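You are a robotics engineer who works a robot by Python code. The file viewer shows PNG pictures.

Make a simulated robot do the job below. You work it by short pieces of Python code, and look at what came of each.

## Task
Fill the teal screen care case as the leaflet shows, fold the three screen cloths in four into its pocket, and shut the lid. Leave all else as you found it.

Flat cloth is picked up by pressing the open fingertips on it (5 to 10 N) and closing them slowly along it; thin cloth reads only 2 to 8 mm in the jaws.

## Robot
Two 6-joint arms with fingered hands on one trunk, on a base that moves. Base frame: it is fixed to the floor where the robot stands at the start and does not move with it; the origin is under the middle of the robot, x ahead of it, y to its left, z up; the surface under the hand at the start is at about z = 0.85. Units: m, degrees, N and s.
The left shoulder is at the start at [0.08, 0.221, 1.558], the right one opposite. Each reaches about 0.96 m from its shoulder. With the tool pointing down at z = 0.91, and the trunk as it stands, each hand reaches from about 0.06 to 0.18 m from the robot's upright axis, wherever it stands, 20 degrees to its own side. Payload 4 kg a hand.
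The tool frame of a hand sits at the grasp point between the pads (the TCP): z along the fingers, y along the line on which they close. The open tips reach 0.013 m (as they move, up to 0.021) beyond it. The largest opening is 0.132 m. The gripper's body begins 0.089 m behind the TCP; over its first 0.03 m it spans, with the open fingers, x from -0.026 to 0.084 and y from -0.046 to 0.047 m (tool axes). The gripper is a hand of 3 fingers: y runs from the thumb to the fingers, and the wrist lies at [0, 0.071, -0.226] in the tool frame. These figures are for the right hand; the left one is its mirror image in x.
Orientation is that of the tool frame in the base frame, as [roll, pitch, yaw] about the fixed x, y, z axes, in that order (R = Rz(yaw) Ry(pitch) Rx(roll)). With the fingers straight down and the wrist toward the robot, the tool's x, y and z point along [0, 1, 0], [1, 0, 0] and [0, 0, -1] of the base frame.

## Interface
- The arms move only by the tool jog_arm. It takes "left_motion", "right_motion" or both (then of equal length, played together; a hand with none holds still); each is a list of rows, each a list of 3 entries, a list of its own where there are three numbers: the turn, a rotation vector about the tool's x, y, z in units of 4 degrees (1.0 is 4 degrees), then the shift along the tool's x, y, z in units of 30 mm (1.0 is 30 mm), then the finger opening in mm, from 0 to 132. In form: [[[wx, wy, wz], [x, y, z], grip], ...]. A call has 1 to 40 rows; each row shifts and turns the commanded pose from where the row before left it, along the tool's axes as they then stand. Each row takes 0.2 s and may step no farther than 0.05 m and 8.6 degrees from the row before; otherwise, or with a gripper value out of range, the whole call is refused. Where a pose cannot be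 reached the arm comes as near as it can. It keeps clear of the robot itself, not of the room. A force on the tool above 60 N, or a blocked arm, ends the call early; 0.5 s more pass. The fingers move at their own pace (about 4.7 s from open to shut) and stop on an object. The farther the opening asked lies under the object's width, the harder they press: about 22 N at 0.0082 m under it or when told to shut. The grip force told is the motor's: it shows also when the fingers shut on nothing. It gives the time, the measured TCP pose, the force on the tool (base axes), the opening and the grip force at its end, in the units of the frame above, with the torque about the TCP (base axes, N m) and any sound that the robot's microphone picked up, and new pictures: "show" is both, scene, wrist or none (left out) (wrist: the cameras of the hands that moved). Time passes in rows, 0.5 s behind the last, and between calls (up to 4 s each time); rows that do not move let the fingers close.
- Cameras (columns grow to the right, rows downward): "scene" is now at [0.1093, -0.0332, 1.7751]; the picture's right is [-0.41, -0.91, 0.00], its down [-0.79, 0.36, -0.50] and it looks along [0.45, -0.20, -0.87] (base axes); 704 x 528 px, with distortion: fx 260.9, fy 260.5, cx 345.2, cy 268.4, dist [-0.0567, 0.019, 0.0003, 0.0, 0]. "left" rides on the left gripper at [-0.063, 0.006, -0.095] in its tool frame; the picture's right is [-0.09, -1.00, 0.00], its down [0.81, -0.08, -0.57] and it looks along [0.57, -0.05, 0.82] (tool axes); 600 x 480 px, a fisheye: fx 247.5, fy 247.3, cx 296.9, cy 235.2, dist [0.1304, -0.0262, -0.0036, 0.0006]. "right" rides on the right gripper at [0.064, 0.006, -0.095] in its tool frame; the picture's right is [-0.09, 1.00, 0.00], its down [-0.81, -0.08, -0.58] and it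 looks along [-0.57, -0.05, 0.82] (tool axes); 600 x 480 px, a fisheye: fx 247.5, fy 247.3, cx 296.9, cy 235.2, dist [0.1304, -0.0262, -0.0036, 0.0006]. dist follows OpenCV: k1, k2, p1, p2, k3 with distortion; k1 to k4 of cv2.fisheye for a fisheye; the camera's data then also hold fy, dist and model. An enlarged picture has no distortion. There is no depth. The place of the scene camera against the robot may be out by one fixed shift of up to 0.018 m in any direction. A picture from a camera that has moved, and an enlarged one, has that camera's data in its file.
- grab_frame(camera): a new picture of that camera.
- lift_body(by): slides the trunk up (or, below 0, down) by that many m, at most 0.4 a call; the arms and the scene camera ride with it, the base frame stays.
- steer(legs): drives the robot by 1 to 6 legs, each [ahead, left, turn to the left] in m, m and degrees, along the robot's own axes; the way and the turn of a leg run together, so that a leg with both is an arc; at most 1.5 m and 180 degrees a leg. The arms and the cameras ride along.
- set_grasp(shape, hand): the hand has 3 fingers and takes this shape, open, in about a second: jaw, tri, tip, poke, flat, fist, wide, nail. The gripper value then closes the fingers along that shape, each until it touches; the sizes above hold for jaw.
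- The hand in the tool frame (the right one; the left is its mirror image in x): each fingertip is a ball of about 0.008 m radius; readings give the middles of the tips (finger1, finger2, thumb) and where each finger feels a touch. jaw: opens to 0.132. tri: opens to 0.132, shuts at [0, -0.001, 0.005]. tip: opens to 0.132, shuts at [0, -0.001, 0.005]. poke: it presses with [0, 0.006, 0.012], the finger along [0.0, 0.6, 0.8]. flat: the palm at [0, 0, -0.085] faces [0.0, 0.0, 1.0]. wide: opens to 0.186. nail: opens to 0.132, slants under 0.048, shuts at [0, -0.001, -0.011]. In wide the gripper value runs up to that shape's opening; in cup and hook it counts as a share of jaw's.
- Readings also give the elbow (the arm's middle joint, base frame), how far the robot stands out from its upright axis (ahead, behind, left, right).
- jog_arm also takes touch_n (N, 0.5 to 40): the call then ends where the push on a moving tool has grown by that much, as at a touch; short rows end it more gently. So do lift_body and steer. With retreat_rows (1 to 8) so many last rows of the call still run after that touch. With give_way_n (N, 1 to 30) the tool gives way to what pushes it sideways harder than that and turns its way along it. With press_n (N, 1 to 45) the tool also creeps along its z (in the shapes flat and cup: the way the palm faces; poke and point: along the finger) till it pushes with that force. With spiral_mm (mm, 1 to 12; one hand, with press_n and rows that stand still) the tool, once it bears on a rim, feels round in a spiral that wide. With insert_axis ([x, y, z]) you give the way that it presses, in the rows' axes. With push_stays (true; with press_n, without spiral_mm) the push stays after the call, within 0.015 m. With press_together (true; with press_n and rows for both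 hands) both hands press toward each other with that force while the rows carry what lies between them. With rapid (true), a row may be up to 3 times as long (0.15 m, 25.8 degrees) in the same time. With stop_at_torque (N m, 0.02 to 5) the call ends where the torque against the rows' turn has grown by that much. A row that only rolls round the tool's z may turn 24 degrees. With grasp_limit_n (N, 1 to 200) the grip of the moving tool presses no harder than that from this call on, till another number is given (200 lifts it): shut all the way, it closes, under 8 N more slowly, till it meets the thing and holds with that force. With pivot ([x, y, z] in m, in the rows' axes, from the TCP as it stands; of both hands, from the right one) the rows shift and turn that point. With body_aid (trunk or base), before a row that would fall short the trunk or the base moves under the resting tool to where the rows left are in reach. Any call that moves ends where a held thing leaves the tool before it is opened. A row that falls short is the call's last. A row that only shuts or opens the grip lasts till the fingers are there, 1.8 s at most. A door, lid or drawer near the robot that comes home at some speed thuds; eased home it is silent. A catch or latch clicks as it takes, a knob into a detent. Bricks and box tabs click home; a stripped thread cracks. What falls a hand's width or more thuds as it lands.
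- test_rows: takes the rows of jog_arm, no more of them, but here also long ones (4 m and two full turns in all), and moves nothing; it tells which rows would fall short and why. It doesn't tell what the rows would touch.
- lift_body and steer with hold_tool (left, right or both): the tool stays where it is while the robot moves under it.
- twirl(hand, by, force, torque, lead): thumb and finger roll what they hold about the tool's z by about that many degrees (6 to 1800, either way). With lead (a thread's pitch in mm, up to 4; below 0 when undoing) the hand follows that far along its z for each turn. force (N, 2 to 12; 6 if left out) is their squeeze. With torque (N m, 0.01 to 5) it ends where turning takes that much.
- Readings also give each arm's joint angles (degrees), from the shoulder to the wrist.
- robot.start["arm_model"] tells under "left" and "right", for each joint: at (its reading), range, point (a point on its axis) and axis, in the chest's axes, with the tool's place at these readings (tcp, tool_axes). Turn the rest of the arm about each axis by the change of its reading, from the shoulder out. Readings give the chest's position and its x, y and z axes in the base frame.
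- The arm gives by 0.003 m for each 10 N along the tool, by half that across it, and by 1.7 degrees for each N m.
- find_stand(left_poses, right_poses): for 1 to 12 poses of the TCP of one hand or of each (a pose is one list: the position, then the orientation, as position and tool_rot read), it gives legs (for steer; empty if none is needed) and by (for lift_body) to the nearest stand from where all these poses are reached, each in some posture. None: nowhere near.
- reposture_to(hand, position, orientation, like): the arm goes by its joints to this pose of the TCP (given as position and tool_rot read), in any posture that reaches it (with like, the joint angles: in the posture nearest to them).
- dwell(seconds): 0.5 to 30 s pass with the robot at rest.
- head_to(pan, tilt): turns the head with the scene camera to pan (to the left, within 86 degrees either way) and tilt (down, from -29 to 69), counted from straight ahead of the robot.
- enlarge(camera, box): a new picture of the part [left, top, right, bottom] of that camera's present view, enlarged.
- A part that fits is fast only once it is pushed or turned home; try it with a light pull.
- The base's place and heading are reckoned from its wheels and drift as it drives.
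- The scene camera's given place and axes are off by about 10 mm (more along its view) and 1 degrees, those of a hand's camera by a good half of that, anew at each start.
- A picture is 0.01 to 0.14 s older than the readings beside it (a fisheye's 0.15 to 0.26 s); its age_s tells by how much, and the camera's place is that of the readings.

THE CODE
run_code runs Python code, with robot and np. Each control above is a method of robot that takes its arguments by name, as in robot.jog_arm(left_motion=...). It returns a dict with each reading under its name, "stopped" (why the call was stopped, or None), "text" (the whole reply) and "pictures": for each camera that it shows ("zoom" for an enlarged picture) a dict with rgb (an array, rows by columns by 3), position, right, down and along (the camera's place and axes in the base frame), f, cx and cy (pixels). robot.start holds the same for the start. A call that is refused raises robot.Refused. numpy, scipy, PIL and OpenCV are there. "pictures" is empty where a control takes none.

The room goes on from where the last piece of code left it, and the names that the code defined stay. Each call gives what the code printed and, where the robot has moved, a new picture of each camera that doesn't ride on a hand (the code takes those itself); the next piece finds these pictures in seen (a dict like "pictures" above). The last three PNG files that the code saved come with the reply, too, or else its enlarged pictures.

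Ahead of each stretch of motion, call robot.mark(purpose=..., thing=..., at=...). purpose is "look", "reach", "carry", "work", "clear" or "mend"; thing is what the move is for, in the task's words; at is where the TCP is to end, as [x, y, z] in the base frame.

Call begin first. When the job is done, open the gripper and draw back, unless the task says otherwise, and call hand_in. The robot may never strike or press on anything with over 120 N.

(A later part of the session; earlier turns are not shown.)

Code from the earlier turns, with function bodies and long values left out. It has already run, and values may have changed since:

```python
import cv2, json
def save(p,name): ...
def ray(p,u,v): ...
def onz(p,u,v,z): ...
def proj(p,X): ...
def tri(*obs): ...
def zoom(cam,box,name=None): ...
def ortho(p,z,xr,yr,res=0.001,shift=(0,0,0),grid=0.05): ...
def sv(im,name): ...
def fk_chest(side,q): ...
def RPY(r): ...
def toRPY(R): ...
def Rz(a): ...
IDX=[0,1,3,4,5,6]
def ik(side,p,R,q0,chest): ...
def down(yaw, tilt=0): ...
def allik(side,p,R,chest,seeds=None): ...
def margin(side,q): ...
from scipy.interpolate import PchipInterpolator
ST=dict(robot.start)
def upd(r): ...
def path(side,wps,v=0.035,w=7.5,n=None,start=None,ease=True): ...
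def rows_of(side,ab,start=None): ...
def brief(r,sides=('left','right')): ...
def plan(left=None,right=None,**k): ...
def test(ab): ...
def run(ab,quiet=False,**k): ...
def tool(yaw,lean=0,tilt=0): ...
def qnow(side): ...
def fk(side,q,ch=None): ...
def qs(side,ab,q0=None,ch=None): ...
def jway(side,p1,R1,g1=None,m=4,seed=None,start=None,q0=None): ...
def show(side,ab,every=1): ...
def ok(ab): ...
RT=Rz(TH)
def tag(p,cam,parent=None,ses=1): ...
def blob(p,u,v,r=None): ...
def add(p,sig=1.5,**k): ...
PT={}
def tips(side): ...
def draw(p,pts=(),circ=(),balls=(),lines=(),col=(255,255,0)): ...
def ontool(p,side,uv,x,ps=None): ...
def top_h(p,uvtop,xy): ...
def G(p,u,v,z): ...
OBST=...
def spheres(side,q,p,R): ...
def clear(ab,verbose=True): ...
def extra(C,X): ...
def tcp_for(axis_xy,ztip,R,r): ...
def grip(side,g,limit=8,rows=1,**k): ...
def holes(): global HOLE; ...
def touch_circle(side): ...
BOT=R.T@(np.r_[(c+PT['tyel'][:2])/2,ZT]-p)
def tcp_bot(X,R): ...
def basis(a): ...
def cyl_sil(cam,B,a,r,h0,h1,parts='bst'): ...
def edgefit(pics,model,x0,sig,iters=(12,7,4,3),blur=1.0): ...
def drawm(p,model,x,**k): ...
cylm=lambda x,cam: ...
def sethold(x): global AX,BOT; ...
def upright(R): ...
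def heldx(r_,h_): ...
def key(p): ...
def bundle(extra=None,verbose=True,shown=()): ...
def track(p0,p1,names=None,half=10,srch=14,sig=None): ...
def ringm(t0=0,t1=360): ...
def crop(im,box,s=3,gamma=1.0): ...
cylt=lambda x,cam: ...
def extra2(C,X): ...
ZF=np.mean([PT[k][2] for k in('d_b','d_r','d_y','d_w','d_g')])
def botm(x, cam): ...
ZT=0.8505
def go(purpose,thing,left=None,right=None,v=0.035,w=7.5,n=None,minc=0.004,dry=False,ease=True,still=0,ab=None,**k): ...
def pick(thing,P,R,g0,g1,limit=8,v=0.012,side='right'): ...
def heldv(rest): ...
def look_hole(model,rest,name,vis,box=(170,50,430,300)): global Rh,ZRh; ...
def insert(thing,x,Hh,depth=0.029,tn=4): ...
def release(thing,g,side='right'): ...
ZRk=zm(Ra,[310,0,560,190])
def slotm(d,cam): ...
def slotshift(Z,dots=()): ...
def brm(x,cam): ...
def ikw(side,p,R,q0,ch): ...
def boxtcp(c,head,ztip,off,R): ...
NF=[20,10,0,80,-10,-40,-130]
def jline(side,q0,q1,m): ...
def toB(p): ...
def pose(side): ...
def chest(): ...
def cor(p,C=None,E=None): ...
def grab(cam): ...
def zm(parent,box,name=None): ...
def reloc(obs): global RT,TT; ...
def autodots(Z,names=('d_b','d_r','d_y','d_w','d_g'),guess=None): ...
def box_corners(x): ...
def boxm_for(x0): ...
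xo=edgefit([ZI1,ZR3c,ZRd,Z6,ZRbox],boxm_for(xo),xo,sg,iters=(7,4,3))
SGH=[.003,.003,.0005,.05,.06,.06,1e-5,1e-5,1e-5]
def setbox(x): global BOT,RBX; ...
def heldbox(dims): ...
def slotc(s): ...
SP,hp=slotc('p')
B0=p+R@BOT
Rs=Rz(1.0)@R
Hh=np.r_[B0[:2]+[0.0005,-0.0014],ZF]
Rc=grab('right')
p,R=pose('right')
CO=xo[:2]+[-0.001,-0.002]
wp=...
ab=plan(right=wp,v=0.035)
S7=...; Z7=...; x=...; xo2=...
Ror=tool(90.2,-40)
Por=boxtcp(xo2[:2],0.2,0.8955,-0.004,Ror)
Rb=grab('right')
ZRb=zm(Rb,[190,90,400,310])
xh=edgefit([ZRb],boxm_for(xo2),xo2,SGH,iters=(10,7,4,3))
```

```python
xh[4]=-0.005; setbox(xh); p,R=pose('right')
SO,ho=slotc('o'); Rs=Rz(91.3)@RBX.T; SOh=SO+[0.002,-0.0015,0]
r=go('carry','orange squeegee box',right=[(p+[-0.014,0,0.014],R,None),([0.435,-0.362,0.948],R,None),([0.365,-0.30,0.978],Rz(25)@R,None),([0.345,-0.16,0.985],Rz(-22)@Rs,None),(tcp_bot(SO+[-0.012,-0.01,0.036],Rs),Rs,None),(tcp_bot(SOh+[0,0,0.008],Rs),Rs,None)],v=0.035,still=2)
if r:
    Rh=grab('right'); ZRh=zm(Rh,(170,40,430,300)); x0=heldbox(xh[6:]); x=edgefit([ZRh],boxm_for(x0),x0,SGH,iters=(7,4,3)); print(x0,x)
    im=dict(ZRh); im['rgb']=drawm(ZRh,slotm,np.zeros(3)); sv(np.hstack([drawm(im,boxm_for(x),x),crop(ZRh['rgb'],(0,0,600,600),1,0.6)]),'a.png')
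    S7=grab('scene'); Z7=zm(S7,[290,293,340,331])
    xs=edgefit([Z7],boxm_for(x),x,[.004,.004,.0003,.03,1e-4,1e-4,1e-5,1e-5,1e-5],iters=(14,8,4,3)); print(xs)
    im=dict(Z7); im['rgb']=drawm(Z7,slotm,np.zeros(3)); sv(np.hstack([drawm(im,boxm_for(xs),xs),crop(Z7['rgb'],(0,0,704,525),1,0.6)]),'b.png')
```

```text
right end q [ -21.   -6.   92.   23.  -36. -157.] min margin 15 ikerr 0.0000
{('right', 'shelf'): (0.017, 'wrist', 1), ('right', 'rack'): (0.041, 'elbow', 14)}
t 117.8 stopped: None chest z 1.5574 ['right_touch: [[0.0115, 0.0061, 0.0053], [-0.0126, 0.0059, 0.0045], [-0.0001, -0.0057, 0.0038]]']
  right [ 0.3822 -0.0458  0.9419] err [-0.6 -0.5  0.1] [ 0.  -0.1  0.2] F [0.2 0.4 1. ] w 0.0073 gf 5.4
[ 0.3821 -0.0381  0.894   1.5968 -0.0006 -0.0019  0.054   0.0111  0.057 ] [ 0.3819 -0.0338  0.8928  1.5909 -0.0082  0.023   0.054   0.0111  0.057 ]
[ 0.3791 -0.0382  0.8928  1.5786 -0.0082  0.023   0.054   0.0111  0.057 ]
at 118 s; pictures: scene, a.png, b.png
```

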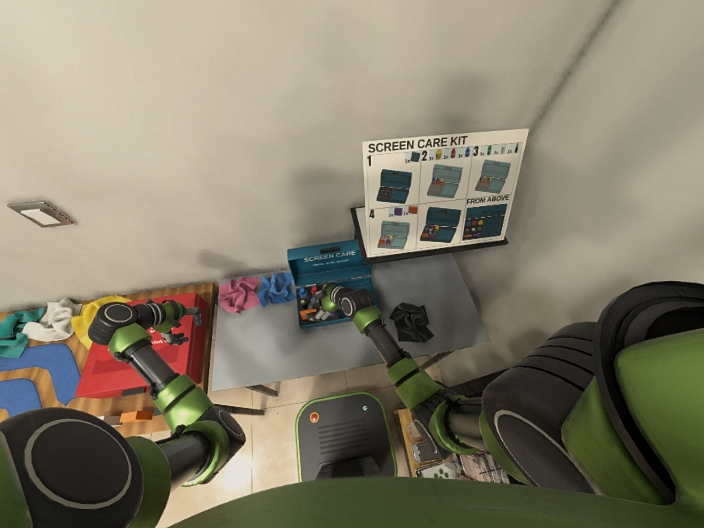

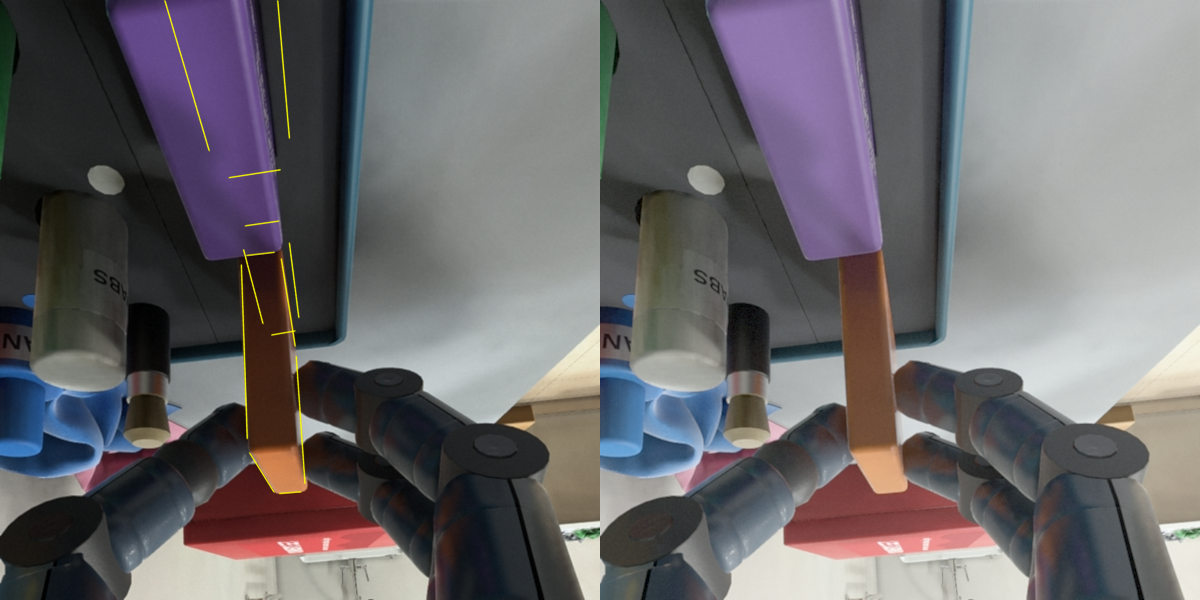

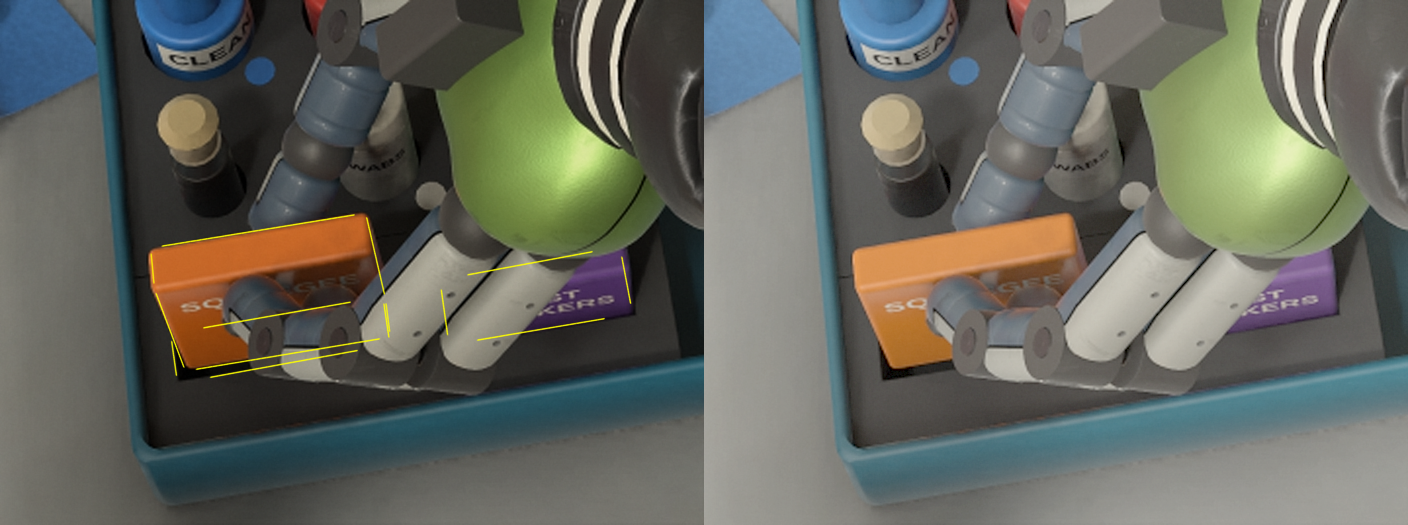

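```python
print('hand dot',G(ZRh,*blob(ZRh,106,180),ZF)-PT['d_w'],'seam',G(ZRh,215,340,ZF),G(ZRh,140,178,ZF))
print('scene dots',G(Z7,*blob(Z7,260,71),ZF)-PT['d_b'],G(Z7,*blob(Z7,430,196),ZF)-PT['d_w'],'slot FL',G(Z7,178,379,ZF),PT['ofl'])
print('box bottom FL',G(Z7,188,368,0.894),'top FL',G(Z7,153,288,0.951),'top BL',G(Z7,149,251,0.951),'top BR',G(Z7,368,213,0.951))
xj=edgefit([ZRh],boxm_for(x0),x0,[.003,.0003,.0003,.03,.002,.04,1e-5,.001,1e-5],iters=(5,4,3)); print(xj)
```

```text
hand dot [ 0.0022 -0.004  -0.0001] seam [ 0.4073 -0.0081  0.8858] [ 0.4081 -0.0827  0.8858]
scene dots [-0.0001 -0.0013 -0.    ] [-0.002  -0.001  -0.0001] slot FL [ 0.3739 -0.0085  0.8858] [ 0.3733 -0.0081  0.8854]
box bottom FL [ 0.3734 -0.0123  0.894 ] top FL [ 0.3743 -0.0116  0.951 ] top BL [ 0.3842 -0.0114  0.951 ] top BR [ 0.3851 -0.0665  0.951 ]
[ 0.3818 -0.0381  0.8938  1.5791 -0.0007  0.0146  0.054   0.0112  0.057 ]
at 118 s; pictures: none, as the robot has not moved
```

```python
setbox(xj); p,R=pose('right'); B0=p+R@BOT; Rs=R; Hh=np.r_[B0[:2]+[0.0014,0.0021],ZF]
r=go('carry','orange squeegee box',right=[(tcp_bot(Hh+[0,0,0.003],Rs),Rs,None),(tcp_bot(Hh+[0,0,-0.004],Rs),Rs,None),(tcp_bot(Hh+[0,0,-0.0125],Rs),Rs,None)],v=0.004,touch_n=3,ease=False)
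p,R=pose('right'); print(p+R@BOT-Hh)
Rc=grab('right'); ZRc=zm(Rc,(170,40,430,300),'a.png'); S7=grab('scene'); Z7=zm(S7,[290,293,340,331],'b.png')
```

```text
right end q [ -21.   -5.   88.   25.  -33. -159.] min margin 13 ikerr 0.0000
{('right', 'shelf'): (0.046, 'wrist', 1), ('right', 'case'): (0.043, 'cam', 6)}
t 119.6 stopped: None chest z 1.5574 ['right_touch: [[0.0108, 0.0062, 0.0049], [-0.0113, 0.0057, 0.0046], [-0.0001, -0.0061, 0.004]]']
  right [ 0.3848 -0.0434  0.922 ] err [1.2 0.3 0.6] [-0.   0.  -0.1] F [ 0.  -0.2  0.4] w 0.0073 gf 4.5
[ 0.0012  0.0003 -0.0119]
at 120 s; pictures: scene, a.png, b.png
```

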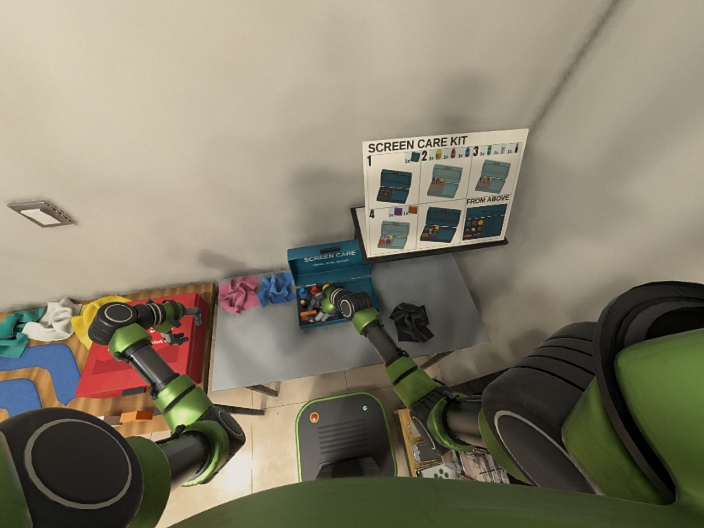

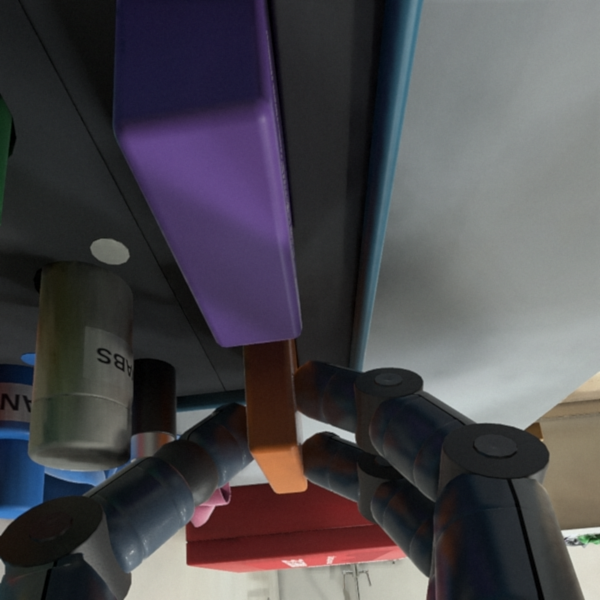

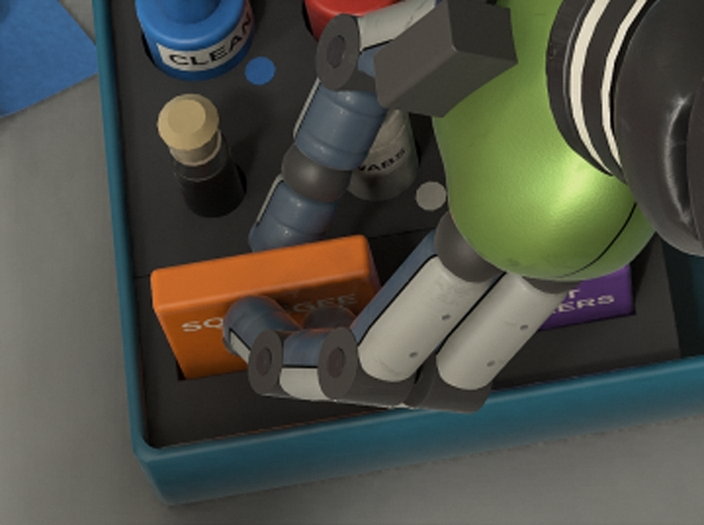

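```python
def gam(im,g): return (255*(im/255.)**g).astype(np.uint8)
def top(p,z,xr,yr,res=0.0005,grid=0.05,g=1.0):
    q=cor(p); q['rgb']=gam(p['rgb'],g); return ortho(q,z,xr,yr,res,grid=grid)
Zk=zm(S7,[380,290,445,350]); Zpb=zm(S7,[205,255,305,330])
sv(np.hstack([top(Zk,ZT+0.002,(0.17,0.43),(-0.55,-0.28),0.0004,g=0.55),top(ZRk,ZT+0.002,(0.17,0.43),(-0.55,-0.28),0.0004,g=0.55)]),'a.png')
sv(top(Zpb,ZT+0.002,(0.40,0.66),(-0.03,0.36),0.00035,g=0.9),'b.png')
sv(gam(ZRk['rgb'],0.55),'c.png')
```

```text
at 120 s; pictures: a.png, b.png, c.png
```

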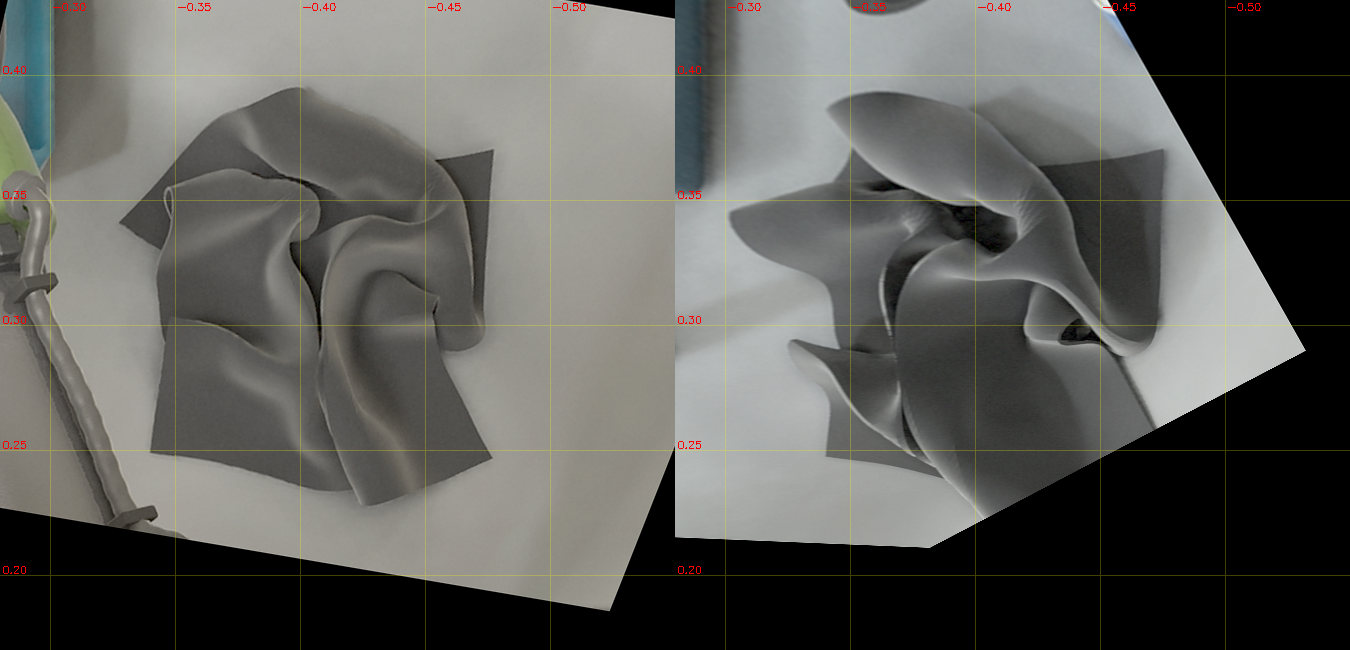

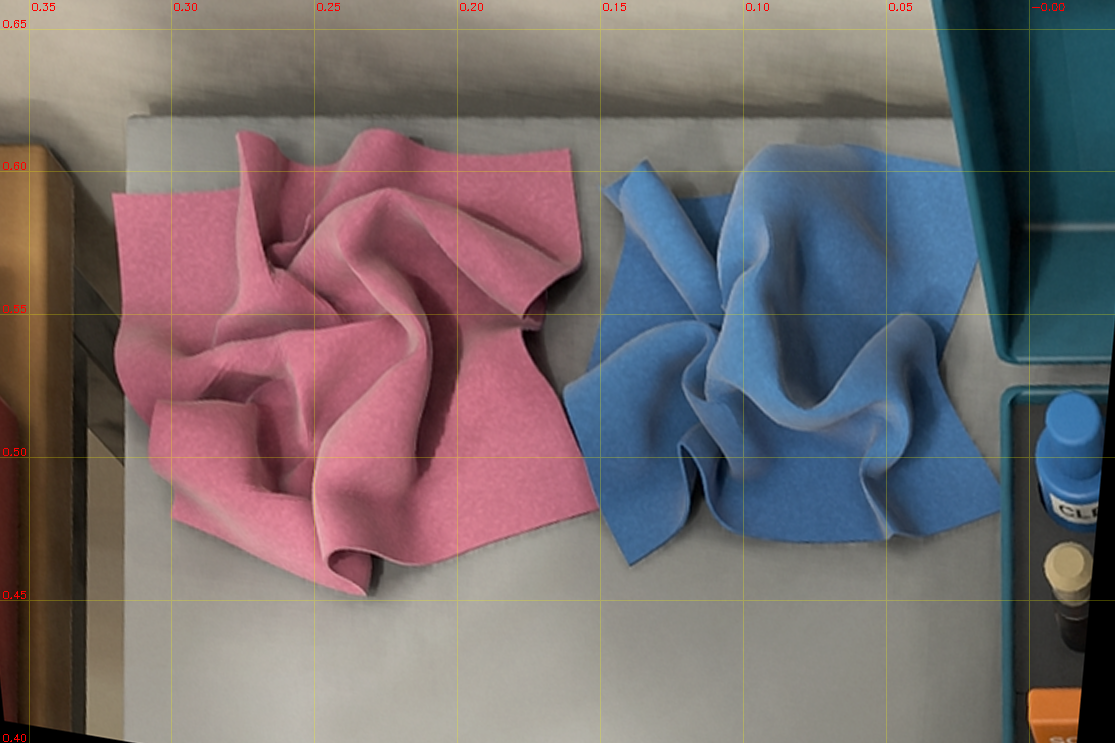

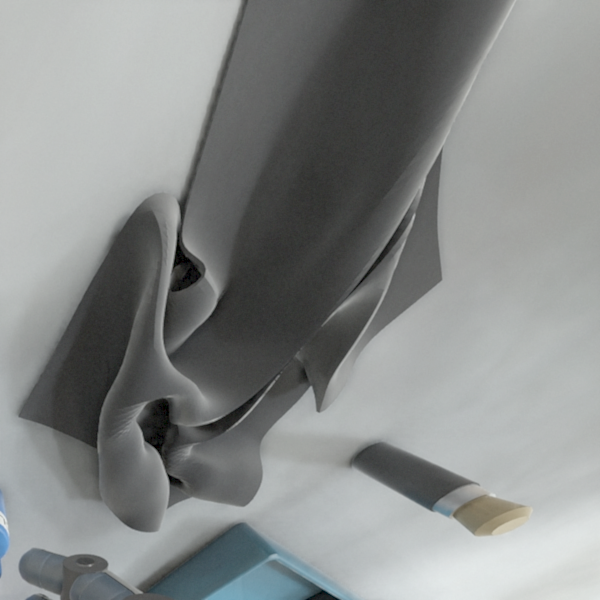

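```python
def toBR(R): return toRPY(RT.T@R).round(2).tolist()
for side,P,yaws,seed in(('left',[0.272,-0.368,0.864],(75,90,100),[-50,20,0,70,30,-60,130]),('left',[0.272,-0.30,1.05],(75,90,100),[-50,20,0,70,30,-60,130]),('right',[0.272,-0.45,0.864],(-120,-135,-150,-165),[20,-10,0,100,30,-70,100]),('right',[0.272,-0.47,1.05],(-120,-135,-150),[20,-10,0,100,30,-70,100])):
    for yw in yaws:
        q,e=ik(side,P,tool(yw),seed,chest()); pts=fk(side,q)[2]; print(side,P,yw,np.round(q[IDX]),round(e,4),'elbow',pts[3].round(3),'wrist',pts[5].round(3))
r=robot.find_stand(left_poses=[toB([0.272,-0.368,0.864])+toBR(tool(95))]); print(r['text'])
ab=plan(left=[([0.30,0.1,1.03],tool(120),None),([0.27,-0.15,1.0],tool(105),None),([0.272,-0.36,0.92],tool(95),None),([0.272,-0.368,0.864],tool(95),None)]); r=test(ab)
```

```text
left [0.272, -0.368, 0.864] 75 [-56.  30.  38.  41. -47. 109.] 0.0 elbow [ 0.124 -0.046  1.252] wrist [ 0.29 -0.3   1.09]
left [0.272, -0.368, 0.864] 90 [-58.  27.  44.  32. -39. 129.] 0.0 elbow [ 0.11  -0.034  1.24 ] wrist [ 0.272 -0.297  1.09 ]
left [0.272, -0.368, 0.864] 100 [-59.  25.  46.  23. -35. 145.] 0.0 elbow [ 0.102 -0.029  1.235] wrist [ 0.26  -0.298  1.09 ]
left [0.272, -0.3, 1.05] 75 [-52.  15.  94.  31. -83. 130.] 0.0 elbow [0.084 0.035 1.204] wrist [ 0.29  -0.232  1.276]
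left [0.272, -0.3, 1.05] 90 [-53.  13.  96.  23. -76. 145.] 0.0 elbow [0.074 0.042 1.2  ] wrist [ 0.272 -0.229  1.276]
left [0.272, -0.3, 1.05] 100 [-55.  12.  97.  16. -73. 156.] 0.0 elbow [0.069 0.045 1.198] wrist [ 0.26  -0.23   1.276]
right [0.272, -0.45, 0.864] -120 [ 41.  -8.  89.  39. -90.  75.] 0.0 elbow [-0.012 -0.292  1.181] wrist [ 0.237 -0.511  1.09 ]
right [0.272, -0.45, 0.864] -135 [ 41. -11.  92.  41. -81.  87.] 0.0 elbow [-0.026 -0.28   1.182] wrist [ 0.222 -0.5    1.09 ]
right [0.272, -0.45, 0.864] -150 [ 40. -14.  94.  40. -70.  99.] 0.0 elbow [-0.039 -0.269  1.184] wrist [ 0.211 -0.485  1.09 ]
right [0.272, -0.45, 0.864] -165 [ 39. -16.  96.  37. -60. 112.] 0.0 elbow [-0.053 -0.26   1.187] wrist [ 0.204 -0.468  1.09 ]
right [0.272, -0.47, 1.05] -120 [  43.   -6.  118.   44. -115.   95.] 0.0031 elbow [-0.003 -0.3    1.181] wrist [ 0.236 -0.529  1.274]
right [0.272, -0.47, 1.05] -135 [  44.   -9.  121.   42. -106.  105.] 0.0 elbow [-0.015 -0.289  1.181] wrist [ 0.222 -0.52   1.276]
right [0.272, -0.47, 1.05] -150 [ 43. -12. 124.  38. -97. 116.] 0.0 elbow [-0.028 -0.276  1.183] wrist [ 0.211 -0.505  1.276]
legs: []
by: -0.2
24 rows: left hand would fall short: row 14, 15, 16, 17, 18, 19, 20, 21, 22, 23, 24 (row 14: the arm would meet the other arm; short by 0.02 m and 1.0 degrees; the last pose is in reach with the trunk moved by -0.15 m; with body_aid the robot looks for a place from which the rows are in reach)
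left fingertips at the last pose, as now bent (base frame): [[0.197, -0.396, 0.859], [0.173, -0.393, 0.859], [0.178, -0.451, 0.86]]
at 120 s; pictures: scene
```

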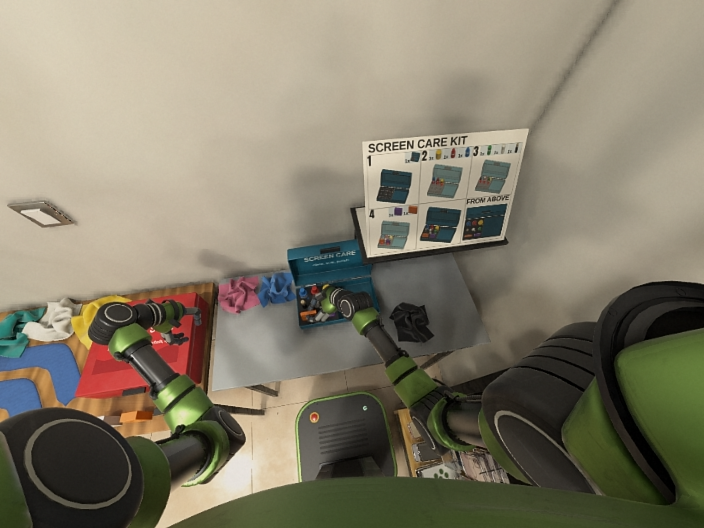

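```python
def finger_pts(p,R,g):
    h=g/2000+0.008
    return [p+R@np.array(a) for a in([0,h,0.005],[0,-h,0.005],[0,0.052,-0.045],[0,-0.055,-0.045])]
def fclear(side,a):
    res={}
    for i,(p,R,g) in enumerate(a):
        for c in finger_pts(p,R,g):
            for o,(lo,hi) in OBST.items():
                d=np.linalg.norm(np.maximum(np.maximum(np.array(lo)-c,c-np.array(hi)),0))-0.02
                if d<res.get(o,(9,))[0]: res[o]=(round(float(d),3),i+1)
    print('fingers',{k:v for k,v in res.items() if v[0]<0.04})
def jpath(side,Q,g0,g1,step=7.0,start=None):
    """rows along joint-space waypoints Q; model error blended out"""
    Q=np.array(Q); d=np.abs(np.diff(Q,axis=0)).max(1); s=np.r_[0,np.cumsum(d)]; f=PchipInterpolator(s,Q)
    p0,R0_=start or pose(side); dp=p0-fk(side,Q[0])[0]
    N=int(np.ceil(s[-1]/step))
    while True:
        wt=np.ones(N); wt[0]=0.5; wt[-1]=0.4; wt[-2]=0.8; ts=np.cumsum(wt)/wt.sum(); out=[]
        for t in ts:
            a,b,_=fk(side,f(min(t*s[-1],s[-1]))); out.append((a+dp*(1-t),b,g0+(g1-g0)*t))
        rw=rows_of(side,out,start)
        if max(np.linalg.norm(x[0]) for x in rw)<2.12 and max(np.linalg.norm(x[1]) for x in rw)<1.6: return out
        N+=1
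p,R=pose('right'); q0=qnow('right')
qa,_=ik('right',p+[-0.004,-0.008,0.03],R,q0,chest()); qb,_=ik('right',[0.33,-0.12,0.985],tool(165,-30),qa,chest())
Rk=tool(-140); Pk=np.array([0.274,-0.449,0.905])
qe,e=ik('right',Pk,Rk,[41,-12,0,101,41,-86,95],chest()); print(qa,qb,qe,e)
qm=(qb+qe)/2; qm[1]-=8; qm[3]+=8
a=jpath('right',[q0,qa,qb,qm,qe],25,40,step=8); print(len(a))
for i in range(0,len(a),2): print(i+1,a[i][0].round(3),a[i][1][:,2].round(2))
clear({'right':a}); fclear('right',a)
```

```text
[ -19.681    -7.198     0.       94.5723   23.4827  -38.263  -157.1939] [ -22.1009  -20.1767    0.      114.4451   -6.0123  -46.1624 -130.0247] [ 40.5636 -13.1334   0.     100.5286  39.8349 -82.2872  95.2093] 6.096078407120703e-12
47
1 [ 0.385 -0.047  0.936] [-0.01  0.64 -0.77]
3 [ 0.369 -0.066  0.968] [ 0.02  0.6  -0.8 ]
5 [ 0.346 -0.104  0.979] [ 0.09  0.49 -0.87]
7 [ 0.33  -0.119  0.984] [ 0.13  0.49 -0.86]
9 [ 0.323 -0.114  0.985] [ 0.13  0.58 -0.81]
11 [ 0.323 -0.114  0.989] [ 0.18  0.66 -0.73]
13 [ 0.33  -0.119  0.996] [ 0.25  0.72 -0.65]
15 [ 0.342 -0.131  1.004] [ 0.36  0.74 -0.56]
17 [ 0.357 -0.149  1.013] [ 0.49  0.73 -0.48]
19 [ 0.373 -0.174  1.021] [ 0.63  0.67 -0.4 ]
21 [ 0.387 -0.204  1.026] [ 0.75  0.56 -0.35]
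23 [ 0.397 -0.239  1.029] [ 0.85  0.42 -0.32]
25 [ 0.403 -0.274  1.029] [ 0.91  0.27 -0.32]
27 [ 0.402 -0.307  1.025] [ 0.93  0.11 -0.35]
29 [ 0.398 -0.338  1.016] [ 0.92 -0.03 -0.4 ]
31 [ 0.389 -0.367  1.004] [ 0.87 -0.17 -0.47]
33 [ 0.377 -0.392  0.988] [ 0.79 -0.27 -0.56]
35 [ 0.362 -0.414  0.971] [ 0.68 -0.34 -0.65]
37 [ 0.346 -0.431  0.954] [ 0.55 -0.37 -0.75]
39 [ 0.328 -0.442  0.938] [ 0.42 -0.36 -0.84]
41 [ 0.31  -0.449  0.924] [ 0.28 -0.3  -0.91]
43 [ 0.294 -0.451  0.913] [ 0.16 -0.21 -0.96]
45 [ 0.281 -0.45   0.907] [ 0.05 -0.09 -0.99]
47 [ 0.274 -0.449  0.905] [ 0.  0. -1.]
right end q [ 41. -13. 101.  40. -82.  95.] min margin 13 ikerr 0.0000
{('right', 'shelf'): (0.045, 'wrist', 1), ('right', 'rack'): (0.025, 'fore2', 47)}
fingers {'shelf': (0.031, 25), 'table': (0.03, 47), 'case': (0.02, 1)}
at 120 s; pictures: none, as the robot has not moved
```

```python
p,R=pose('right')
Rkl=tool(82); Pkl=np.array([0.265,-0.371,0.865]); Rkr=tool(132)
wr=[(p+[-0.003,-0.008,0.026],R,22),([0.35,-0.13,0.975],tool(165,-34),24),([0.30,-0.33,0.985],tool(142,-18),28),([0.27,-0.50,0.965],tool(128,-10),32),([0.265,-0.53,0.945],tool(125,-10),32)]
wl=[([0.32,0.24,1.02],tool(132),None),([0.28,0.0,1.01],tool(115),36),([0.265,-0.26,0.965],tool(92),32),(Pkl+[0,0,0.035],Rkl,30)]
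al=path('left',wl,v=0.042); ar=path('right',wr,v=0.04); print(len(al),len(ar))
ar=ar+[ar[-1]]*(len(al)-len(ar)); ar=[(a,b,max(g,22)) for a,b,g in ar]
ab={'left':al,'right':ar}; print(clear(ab)); r=test(ab)
```

```text
19 15
left end q [-58.  24.  54.  32. -50. 126.] min margin 16 ikerr 0.0000
right end q [  44.  -17.  110.    1.  -52. -167.] min margin 5 ikerr 0.0000
{('right', 'shelf'): (0.044, 'wrist', 1), ('right', 'rack'): (0.012, 'fore2', 19)}
0.012
19 rows: left hand would fall short: row 18, 19 (row 18: the arm would meet the other arm; short by 0.015 m and 1.0 degrees; the last pose is in reach with the trunk moved by -0.1 m; with body_aid the robot looks for a place from which the rows are in reach)
right hand would fall short: row 10, 11, 12, 13, 14, 15 (row 10: the arm would meet the robot's body; short by 0.02 m and 2.0 degrees; another posture of the arm reaches the last pose; with body_aid the robot looks for a place from which the rows are in reach)
left fingertips at the last pose, as now bent (base frame): [[0.195, -0.401, 0.895], [0.172, -0.393, 0.895], [0.164, -0.451, 0.896]]
right fingertips at the last pose, as now bent (base frame): [[0.126, -0.571, 0.937], [0.147, -0.561, 0.941], [0.147, -0.59, 0.94]]
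at 120 s; pictures: scene
```

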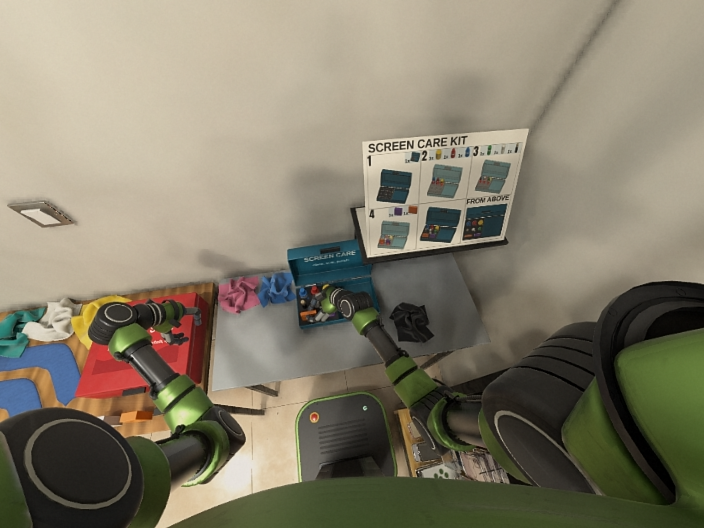

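```python
import re
def probe(L=None,Rr=None,off=(0,0,0),verbose=False):
    off=np.array(off); m={}
    for s,W in(('left',L),('right',Rr)):
        if W is not None: m[s+'_motion']=rows_of(s,[(np.array(p)-off,R,10) for p,R in W])
    t=robot.test_rows(**m)['text']
    if verbose: print(t)
    return 'ok' if 'every row' in t else ' / '.join(l[:150] for l in t.split('\n') if 'fall short' in l)
vc=chest()[0][1]; print(vc)
def sweep(yl,yr,ll=0,lr=0,tl=0,tr=0,u=0.33,z=0.87):
    ds=[0.4,0.3]+list(np.arange(0.24,0.03,-0.01))
    L=[([0.35,0.25,1.0],tool(135))]+[([u,vc+d/2,z],tool(yl,ll,tl)) for d in ds]; Rr=[([0.35,-0.2,1.0],tool(150,-10))]+[([u,vc-d/2,z],tool(yr,lr,tr)) for d in ds]
    t=probe(L,Rr); m=re.search(r'row (\d+): ([^;]*)',t)
    return 'ok to 0.04' if not m else ('first short at d=%.2f: %s'%(([9]+ds)[int(m.group(1))-1],m.group(2)))
for a in[(135,170),(150,170),(150,170,15,-15),(150,170,25,-25),(100,170),(100,135),(135,135),(90,170,0,-20,-20,0)]:
    print(a,sweep(*a))
```

```text
-0.08046698904389854
(135, 170) ok to 0.04
(150, 170) first short at d=0.10: joint 6 at its end (1 is at the shoulder)
(150, 170, 15, -15) first short at d=0.40: joint 6 at its end (1 is at the shoulder)
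(150, 170, 25, -25) first short at d=0.40: joint 6 at its end (1 is at the shoulder)
(100, 170) first short at d=0.04: the arm would meet the other arm
(100, 135) first short at d=0.07: the arm would meet the other arm
(135, 135) ok to 0.04
(90, 170, 0, -20, -20, 0) first short at d=0.40: joint 6 at its end (1 is at the shoulder)
at 120 s; pictures: scene
```

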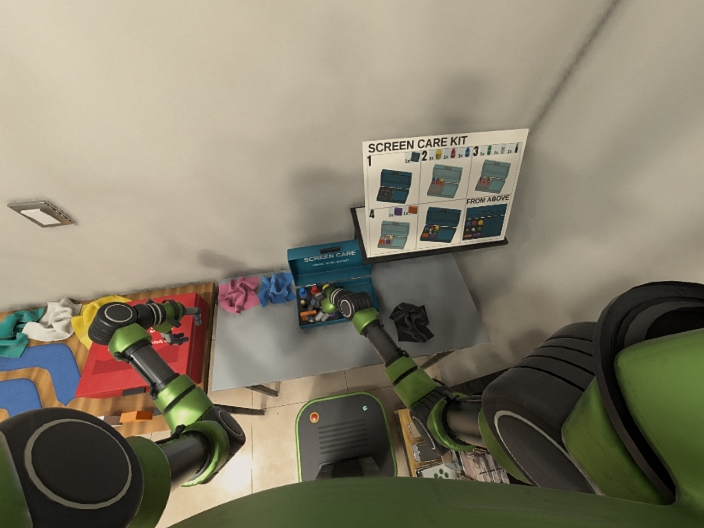

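```python
pre=[([0.35,-0.13,0.975],tool(165,-34)),([0.32,-0.33,0.985],tool(140,-15))]
for P,R in[([0.262,-0.445,0.865],tool(132)),([0.262,-0.445,0.865],tool(120)),([0.262,-0.445,0.865],tool(105)),([0.30,-0.52,0.93],tool(120)),([0.33,-0.54,0.93],tool(115)),([0.28,-0.46,1.08],tool(125))]:
    print(P,np.round(ik('right',P,R,NF,chest())[0][IDX]),probe(None,pre+[(P,R)]))
preL=[([0.32,0.24,1.02],tool(132)),([0.30,0.1,1.02],tool(125))]
for PR,RR in[([0.30,-0.52,0.93],tool(120)),([0.33,-0.56,0.93],tool(110)),([0.262,-0.445,0.865],tool(125))]:
    for PL,RL in[([0.265,-0.371,0.865],tool(82)),([0.265,-0.371,0.865],tool(100)),([0.265,-0.31,0.88],tool(82)),([0.265,-0.31,0.88],tool(100,0,-15))]:
        print(PR,PL,probe(preL+[([0.28,0.0,1.01],tool(115)),([0.265,-0.26,0.965],tool(92)),(PL,RL)],pre+[(PR,RR)]*3))
```

```text
[0.262, -0.445, 0.865] [  22.  -20.   99.  -23.  -44. -143.] ok
[0.262, -0.445, 0.865] [  19.  -19.   99.  -32.  -51. -126.] ok
[0.262, -0.445, 0.865] [  16.  -17.   97.  -38.  -62. -109.] ok
[0.3, -0.52, 0.93] [  30.  -11.  103.  -22.  -58. -144.] ok
[0.33, -0.54, 0.93] [  29.   -5.   97.  -25.  -60. -139.] ok
[0.28, -0.46, 1.08] [  22.  -15.  132.  -20.  -82. -151.] ok
[0.3, -0.52, 0.93] [0.265, -0.371, 0.865] ok
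[0.3, -0.52, 0.93] [0.265, -0.371, 0.865] ok
[0.3, -0.52, 0.93] [0.265, -0.31, 0.88] ok
[0.3, -0.52, 0.93] [0.265, -0.31, 0.88] ok
[0.33, -0.56, 0.93] [0.265, -0.371, 0.865] ok
[0.33, -0.56, 0.93] [0.265, -0.371, 0.865] ok
[0.33, -0.56, 0.93] [0.265, -0.31, 0.88] ok
[0.33, -0.56, 0.93] [0.265, -0.31, 0.88] ok
[0.262, -0.445, 0.865] [0.265, -0.371, 0.865] left hand would fall short: row 5 (row 5: the arm would meet the other arm; short by 0.017 m and 1.0 degrees; the last pose is in reach with the trunk
[0.262, -0.445, 0.865] [0.265, -0.371, 0.865] left hand would fall short: row 5 (row 5: the arm would meet the other arm; short by 0.02 m and 1.0 degrees; the last pose is in reach with the trunk 
[0.262, -0.445, 0.865] [0.265, -0.31, 0.88] ok
[0.262, -0.445, 0.865] [0.265, -0.31, 0.88] ok
at 120 s; pictures: scene
```

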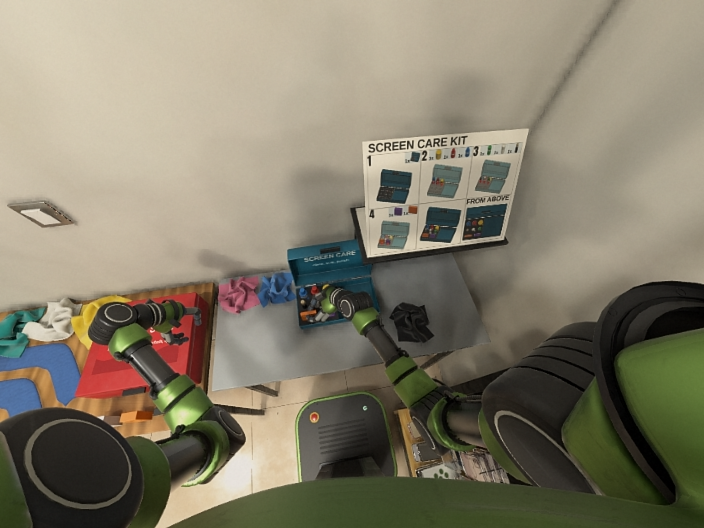

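```python
wr=[(p+[-0.003,-0.008,0.026],R,22),([0.35,-0.13,0.975],tool(165,-34),24),([0.32,-0.33,0.985],tool(140,-15),28),([0.302,-0.50,0.955],tool(124,-2),30),([0.30,-0.53,0.935],tool(122),30)]
al=path('left',wl,v=0.042); ar=path('right',wr,v=0.04)
ar=ar+[ar[-1]]*(len(al)-len(ar)); ar=[(a,b,max(g,22)) for a,b,g in ar]
ab={'left':al,'right':ar}
if clear(ab)>0.005 and ok(ab):
    release('orange squeegee box',21)
    r=go('reach','black screen cloth',ab=ab,still=1)
    S8=grab('scene'); Z8=zm(S8,[290,275,350,330],'a.png'); Z8b=zm(S8,[370,270,470,350]); sv(gam(Z8b['rgb'],0.6),'b.png')
    La=grab('left'); ZLa=zm(La,[170,60,430,320])
    sv(gam(draw(ZLa,pts=[[0.249,-0.340,ZT],[0.247,-0.477,ZT]],circ=[(np.r_[c[:2],ZT],0.007) for c in tips('left')]),0.6),'c.png')
```

```text
left end q [-58.  24.  54.  32. -50. 126.] min margin 16 ikerr 0.0000
right end q [  32.  -11.  103.  -19.  -57. -149.] min margin 22 ikerr 0.0000
{('right', 'rack'): (0.036, 'elbow', 16), ('right', 'case'): (0.049, 'cam', 1), 'arms': (-0.083, 'wrist', 'wrist', 16)}
at 120 s; pictures: none, as the robot has not moved
```

```python
p,R=pose('right')
wr=[(p+[-0.003,-0.008,0.026],R,22),([0.35,-0.13,0.975],tool(165,-34),24),([0.32,-0.33,0.985],tool(140,-15),28),([0.302,-0.50,0.955],tool(124,-2),30),([0.30,-0.53,0.935],tool(122),30)]
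al=path('left',wl,v=0.04); ar=path('right',wr,v=0.04); print(len(al),len(ar))
ar=ar+[ar[-1]]*(len(al)-len(ar)); ar=[(a,b,max(g,22)) for a,b,g in ar]
ab={'left':al,'right':ar}
if clear(ab)>0.005 and ok(ab):
    release('orange squeegee box',21)
    r=go('reach','black screen cloth',ab=ab,still=1)
    S8=grab('scene'); Z8=zm(S8,[290,275,350,330],'a.png'); Z8b=zm(S8,[370,270,470,350]); sv(gam(Z8b['rgb'],0.6),'b.png')
    La=grab('left'); ZLa=zm(La,[170,60,430,320])
    sv(gam(draw(ZLa,pts=[[0.249,-0.340,ZT],[0.247,-0.477,ZT]],circ=[(np.r_[c[:2],ZT],0.007) for c in tips('left')]),0.6),'c.png')
```

```text
20 15
left end q [-58.  24.  54.  32. -50. 126.] min margin 16 ikerr 0.0000
right end q [  32.  -11.  103.  -19.  -57. -149.] min margin 14 ikerr 0.0000
{('right', 'shelf'): (0.044, 'wrist', 1), ('right', 'rack'): (0.037, 'fore0', 15), 'arms': (0.048, 'w2', 'fore1', 20)}
released 0.0195 [None, None, [0.0079, -0.0414, -0.0183]]
left end q [-58.  24.  54.  32. -50. 126.] min margin 16 ikerr 0.0000
right end q [  32.  -11.  103.  -19.  -57. -149.] min margin 14 ikerr 0.0000
{('right', 'shelf'): (0.044, 'wrist', 1), ('right', 'rack'): (0.037, 'fore0', 20), 'arms': (0.048, 'w2', 'fore1', 20)}
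t 126.0 stopped: None chest z 1.5574 []
  left [ 0.2648 -0.3719  0.8996] err [-0.2 -0.9 -0.4] [ 0.2  0.1 -0. ] F [-0.6  0.9  0.8] w 0.0284 gf 0.1
  right [ 0.3    -0.5305  0.9343] err [-0.  -0.5 -0.7] [ 0.2 -0.1 -0.2] F [-0.1 -0.5  0.4] w 0.0271 gf 0.0
at 126 s; pictures: scene, a.png, b.png, c.png
```

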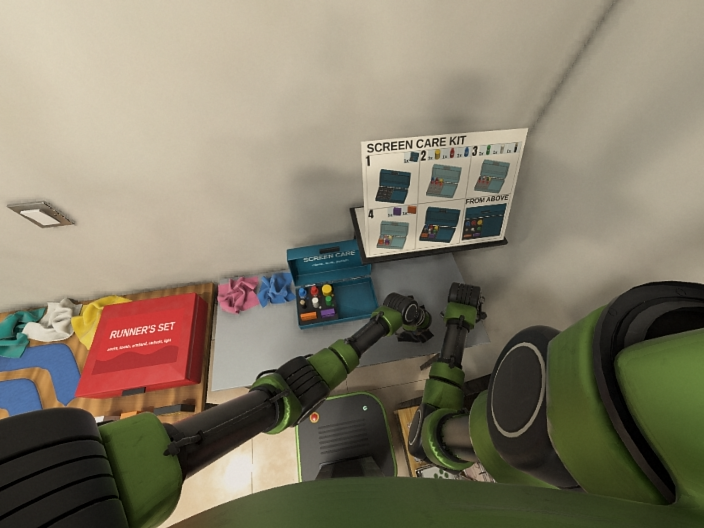

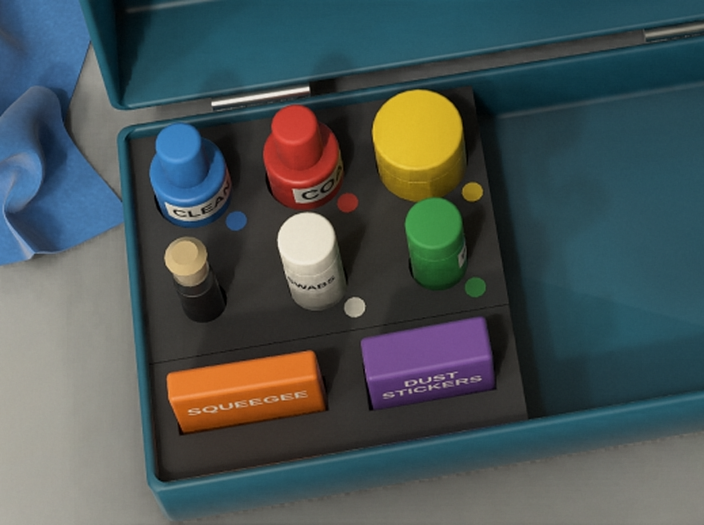

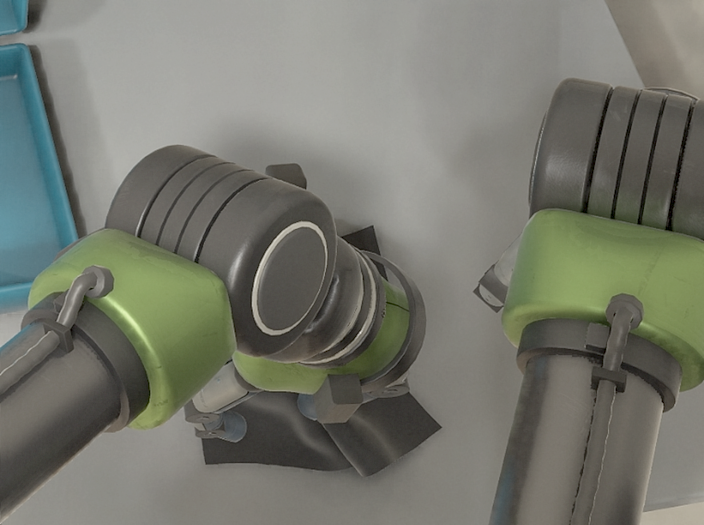

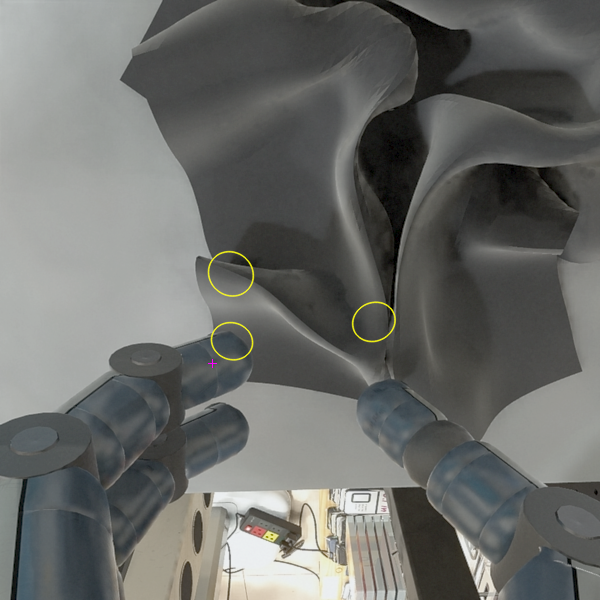

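```python
Ra=grab('right'); ZRa=zm(Ra,[100,130,500,430]); ZLb=zm(La,[100,130,500,430])
sv(np.hstack([gam(ZRa['rgb'],0.6),gam(ZLb['rgb'],0.6)]),'a.png'); sv(cv2.resize(gam(La['rgb'],0.7),None,fx=2,fy=2,interpolation=cv2.INTER_CUBIC),'b.png')
print(ST['left_fingertips'],ST['right_fingertips'])
for n,uv in(('k4',(205,464)),('k3',(441,428)),('k2',(372,225))): print(n,G(Z8b,*uv,ZT+0.001))
```

```text
[[-0.0121, 0.0233, 0.0052], [0.0111, 0.0226, 0.005], [-0.0003, -0.0242, 0.0056]] [[0.0119, 0.0213, 0.0064], [-0.0121, 0.0226, 0.0063], [-0.0005, -0.0236, 0.0037]]
k4 [ 0.2493 -0.3402  0.8515]
k3 [ 0.2465 -0.4764  0.8515]
k2 [ 0.3705 -0.4771  0.8515]
at 126 s; pictures: a.png, b.png
```

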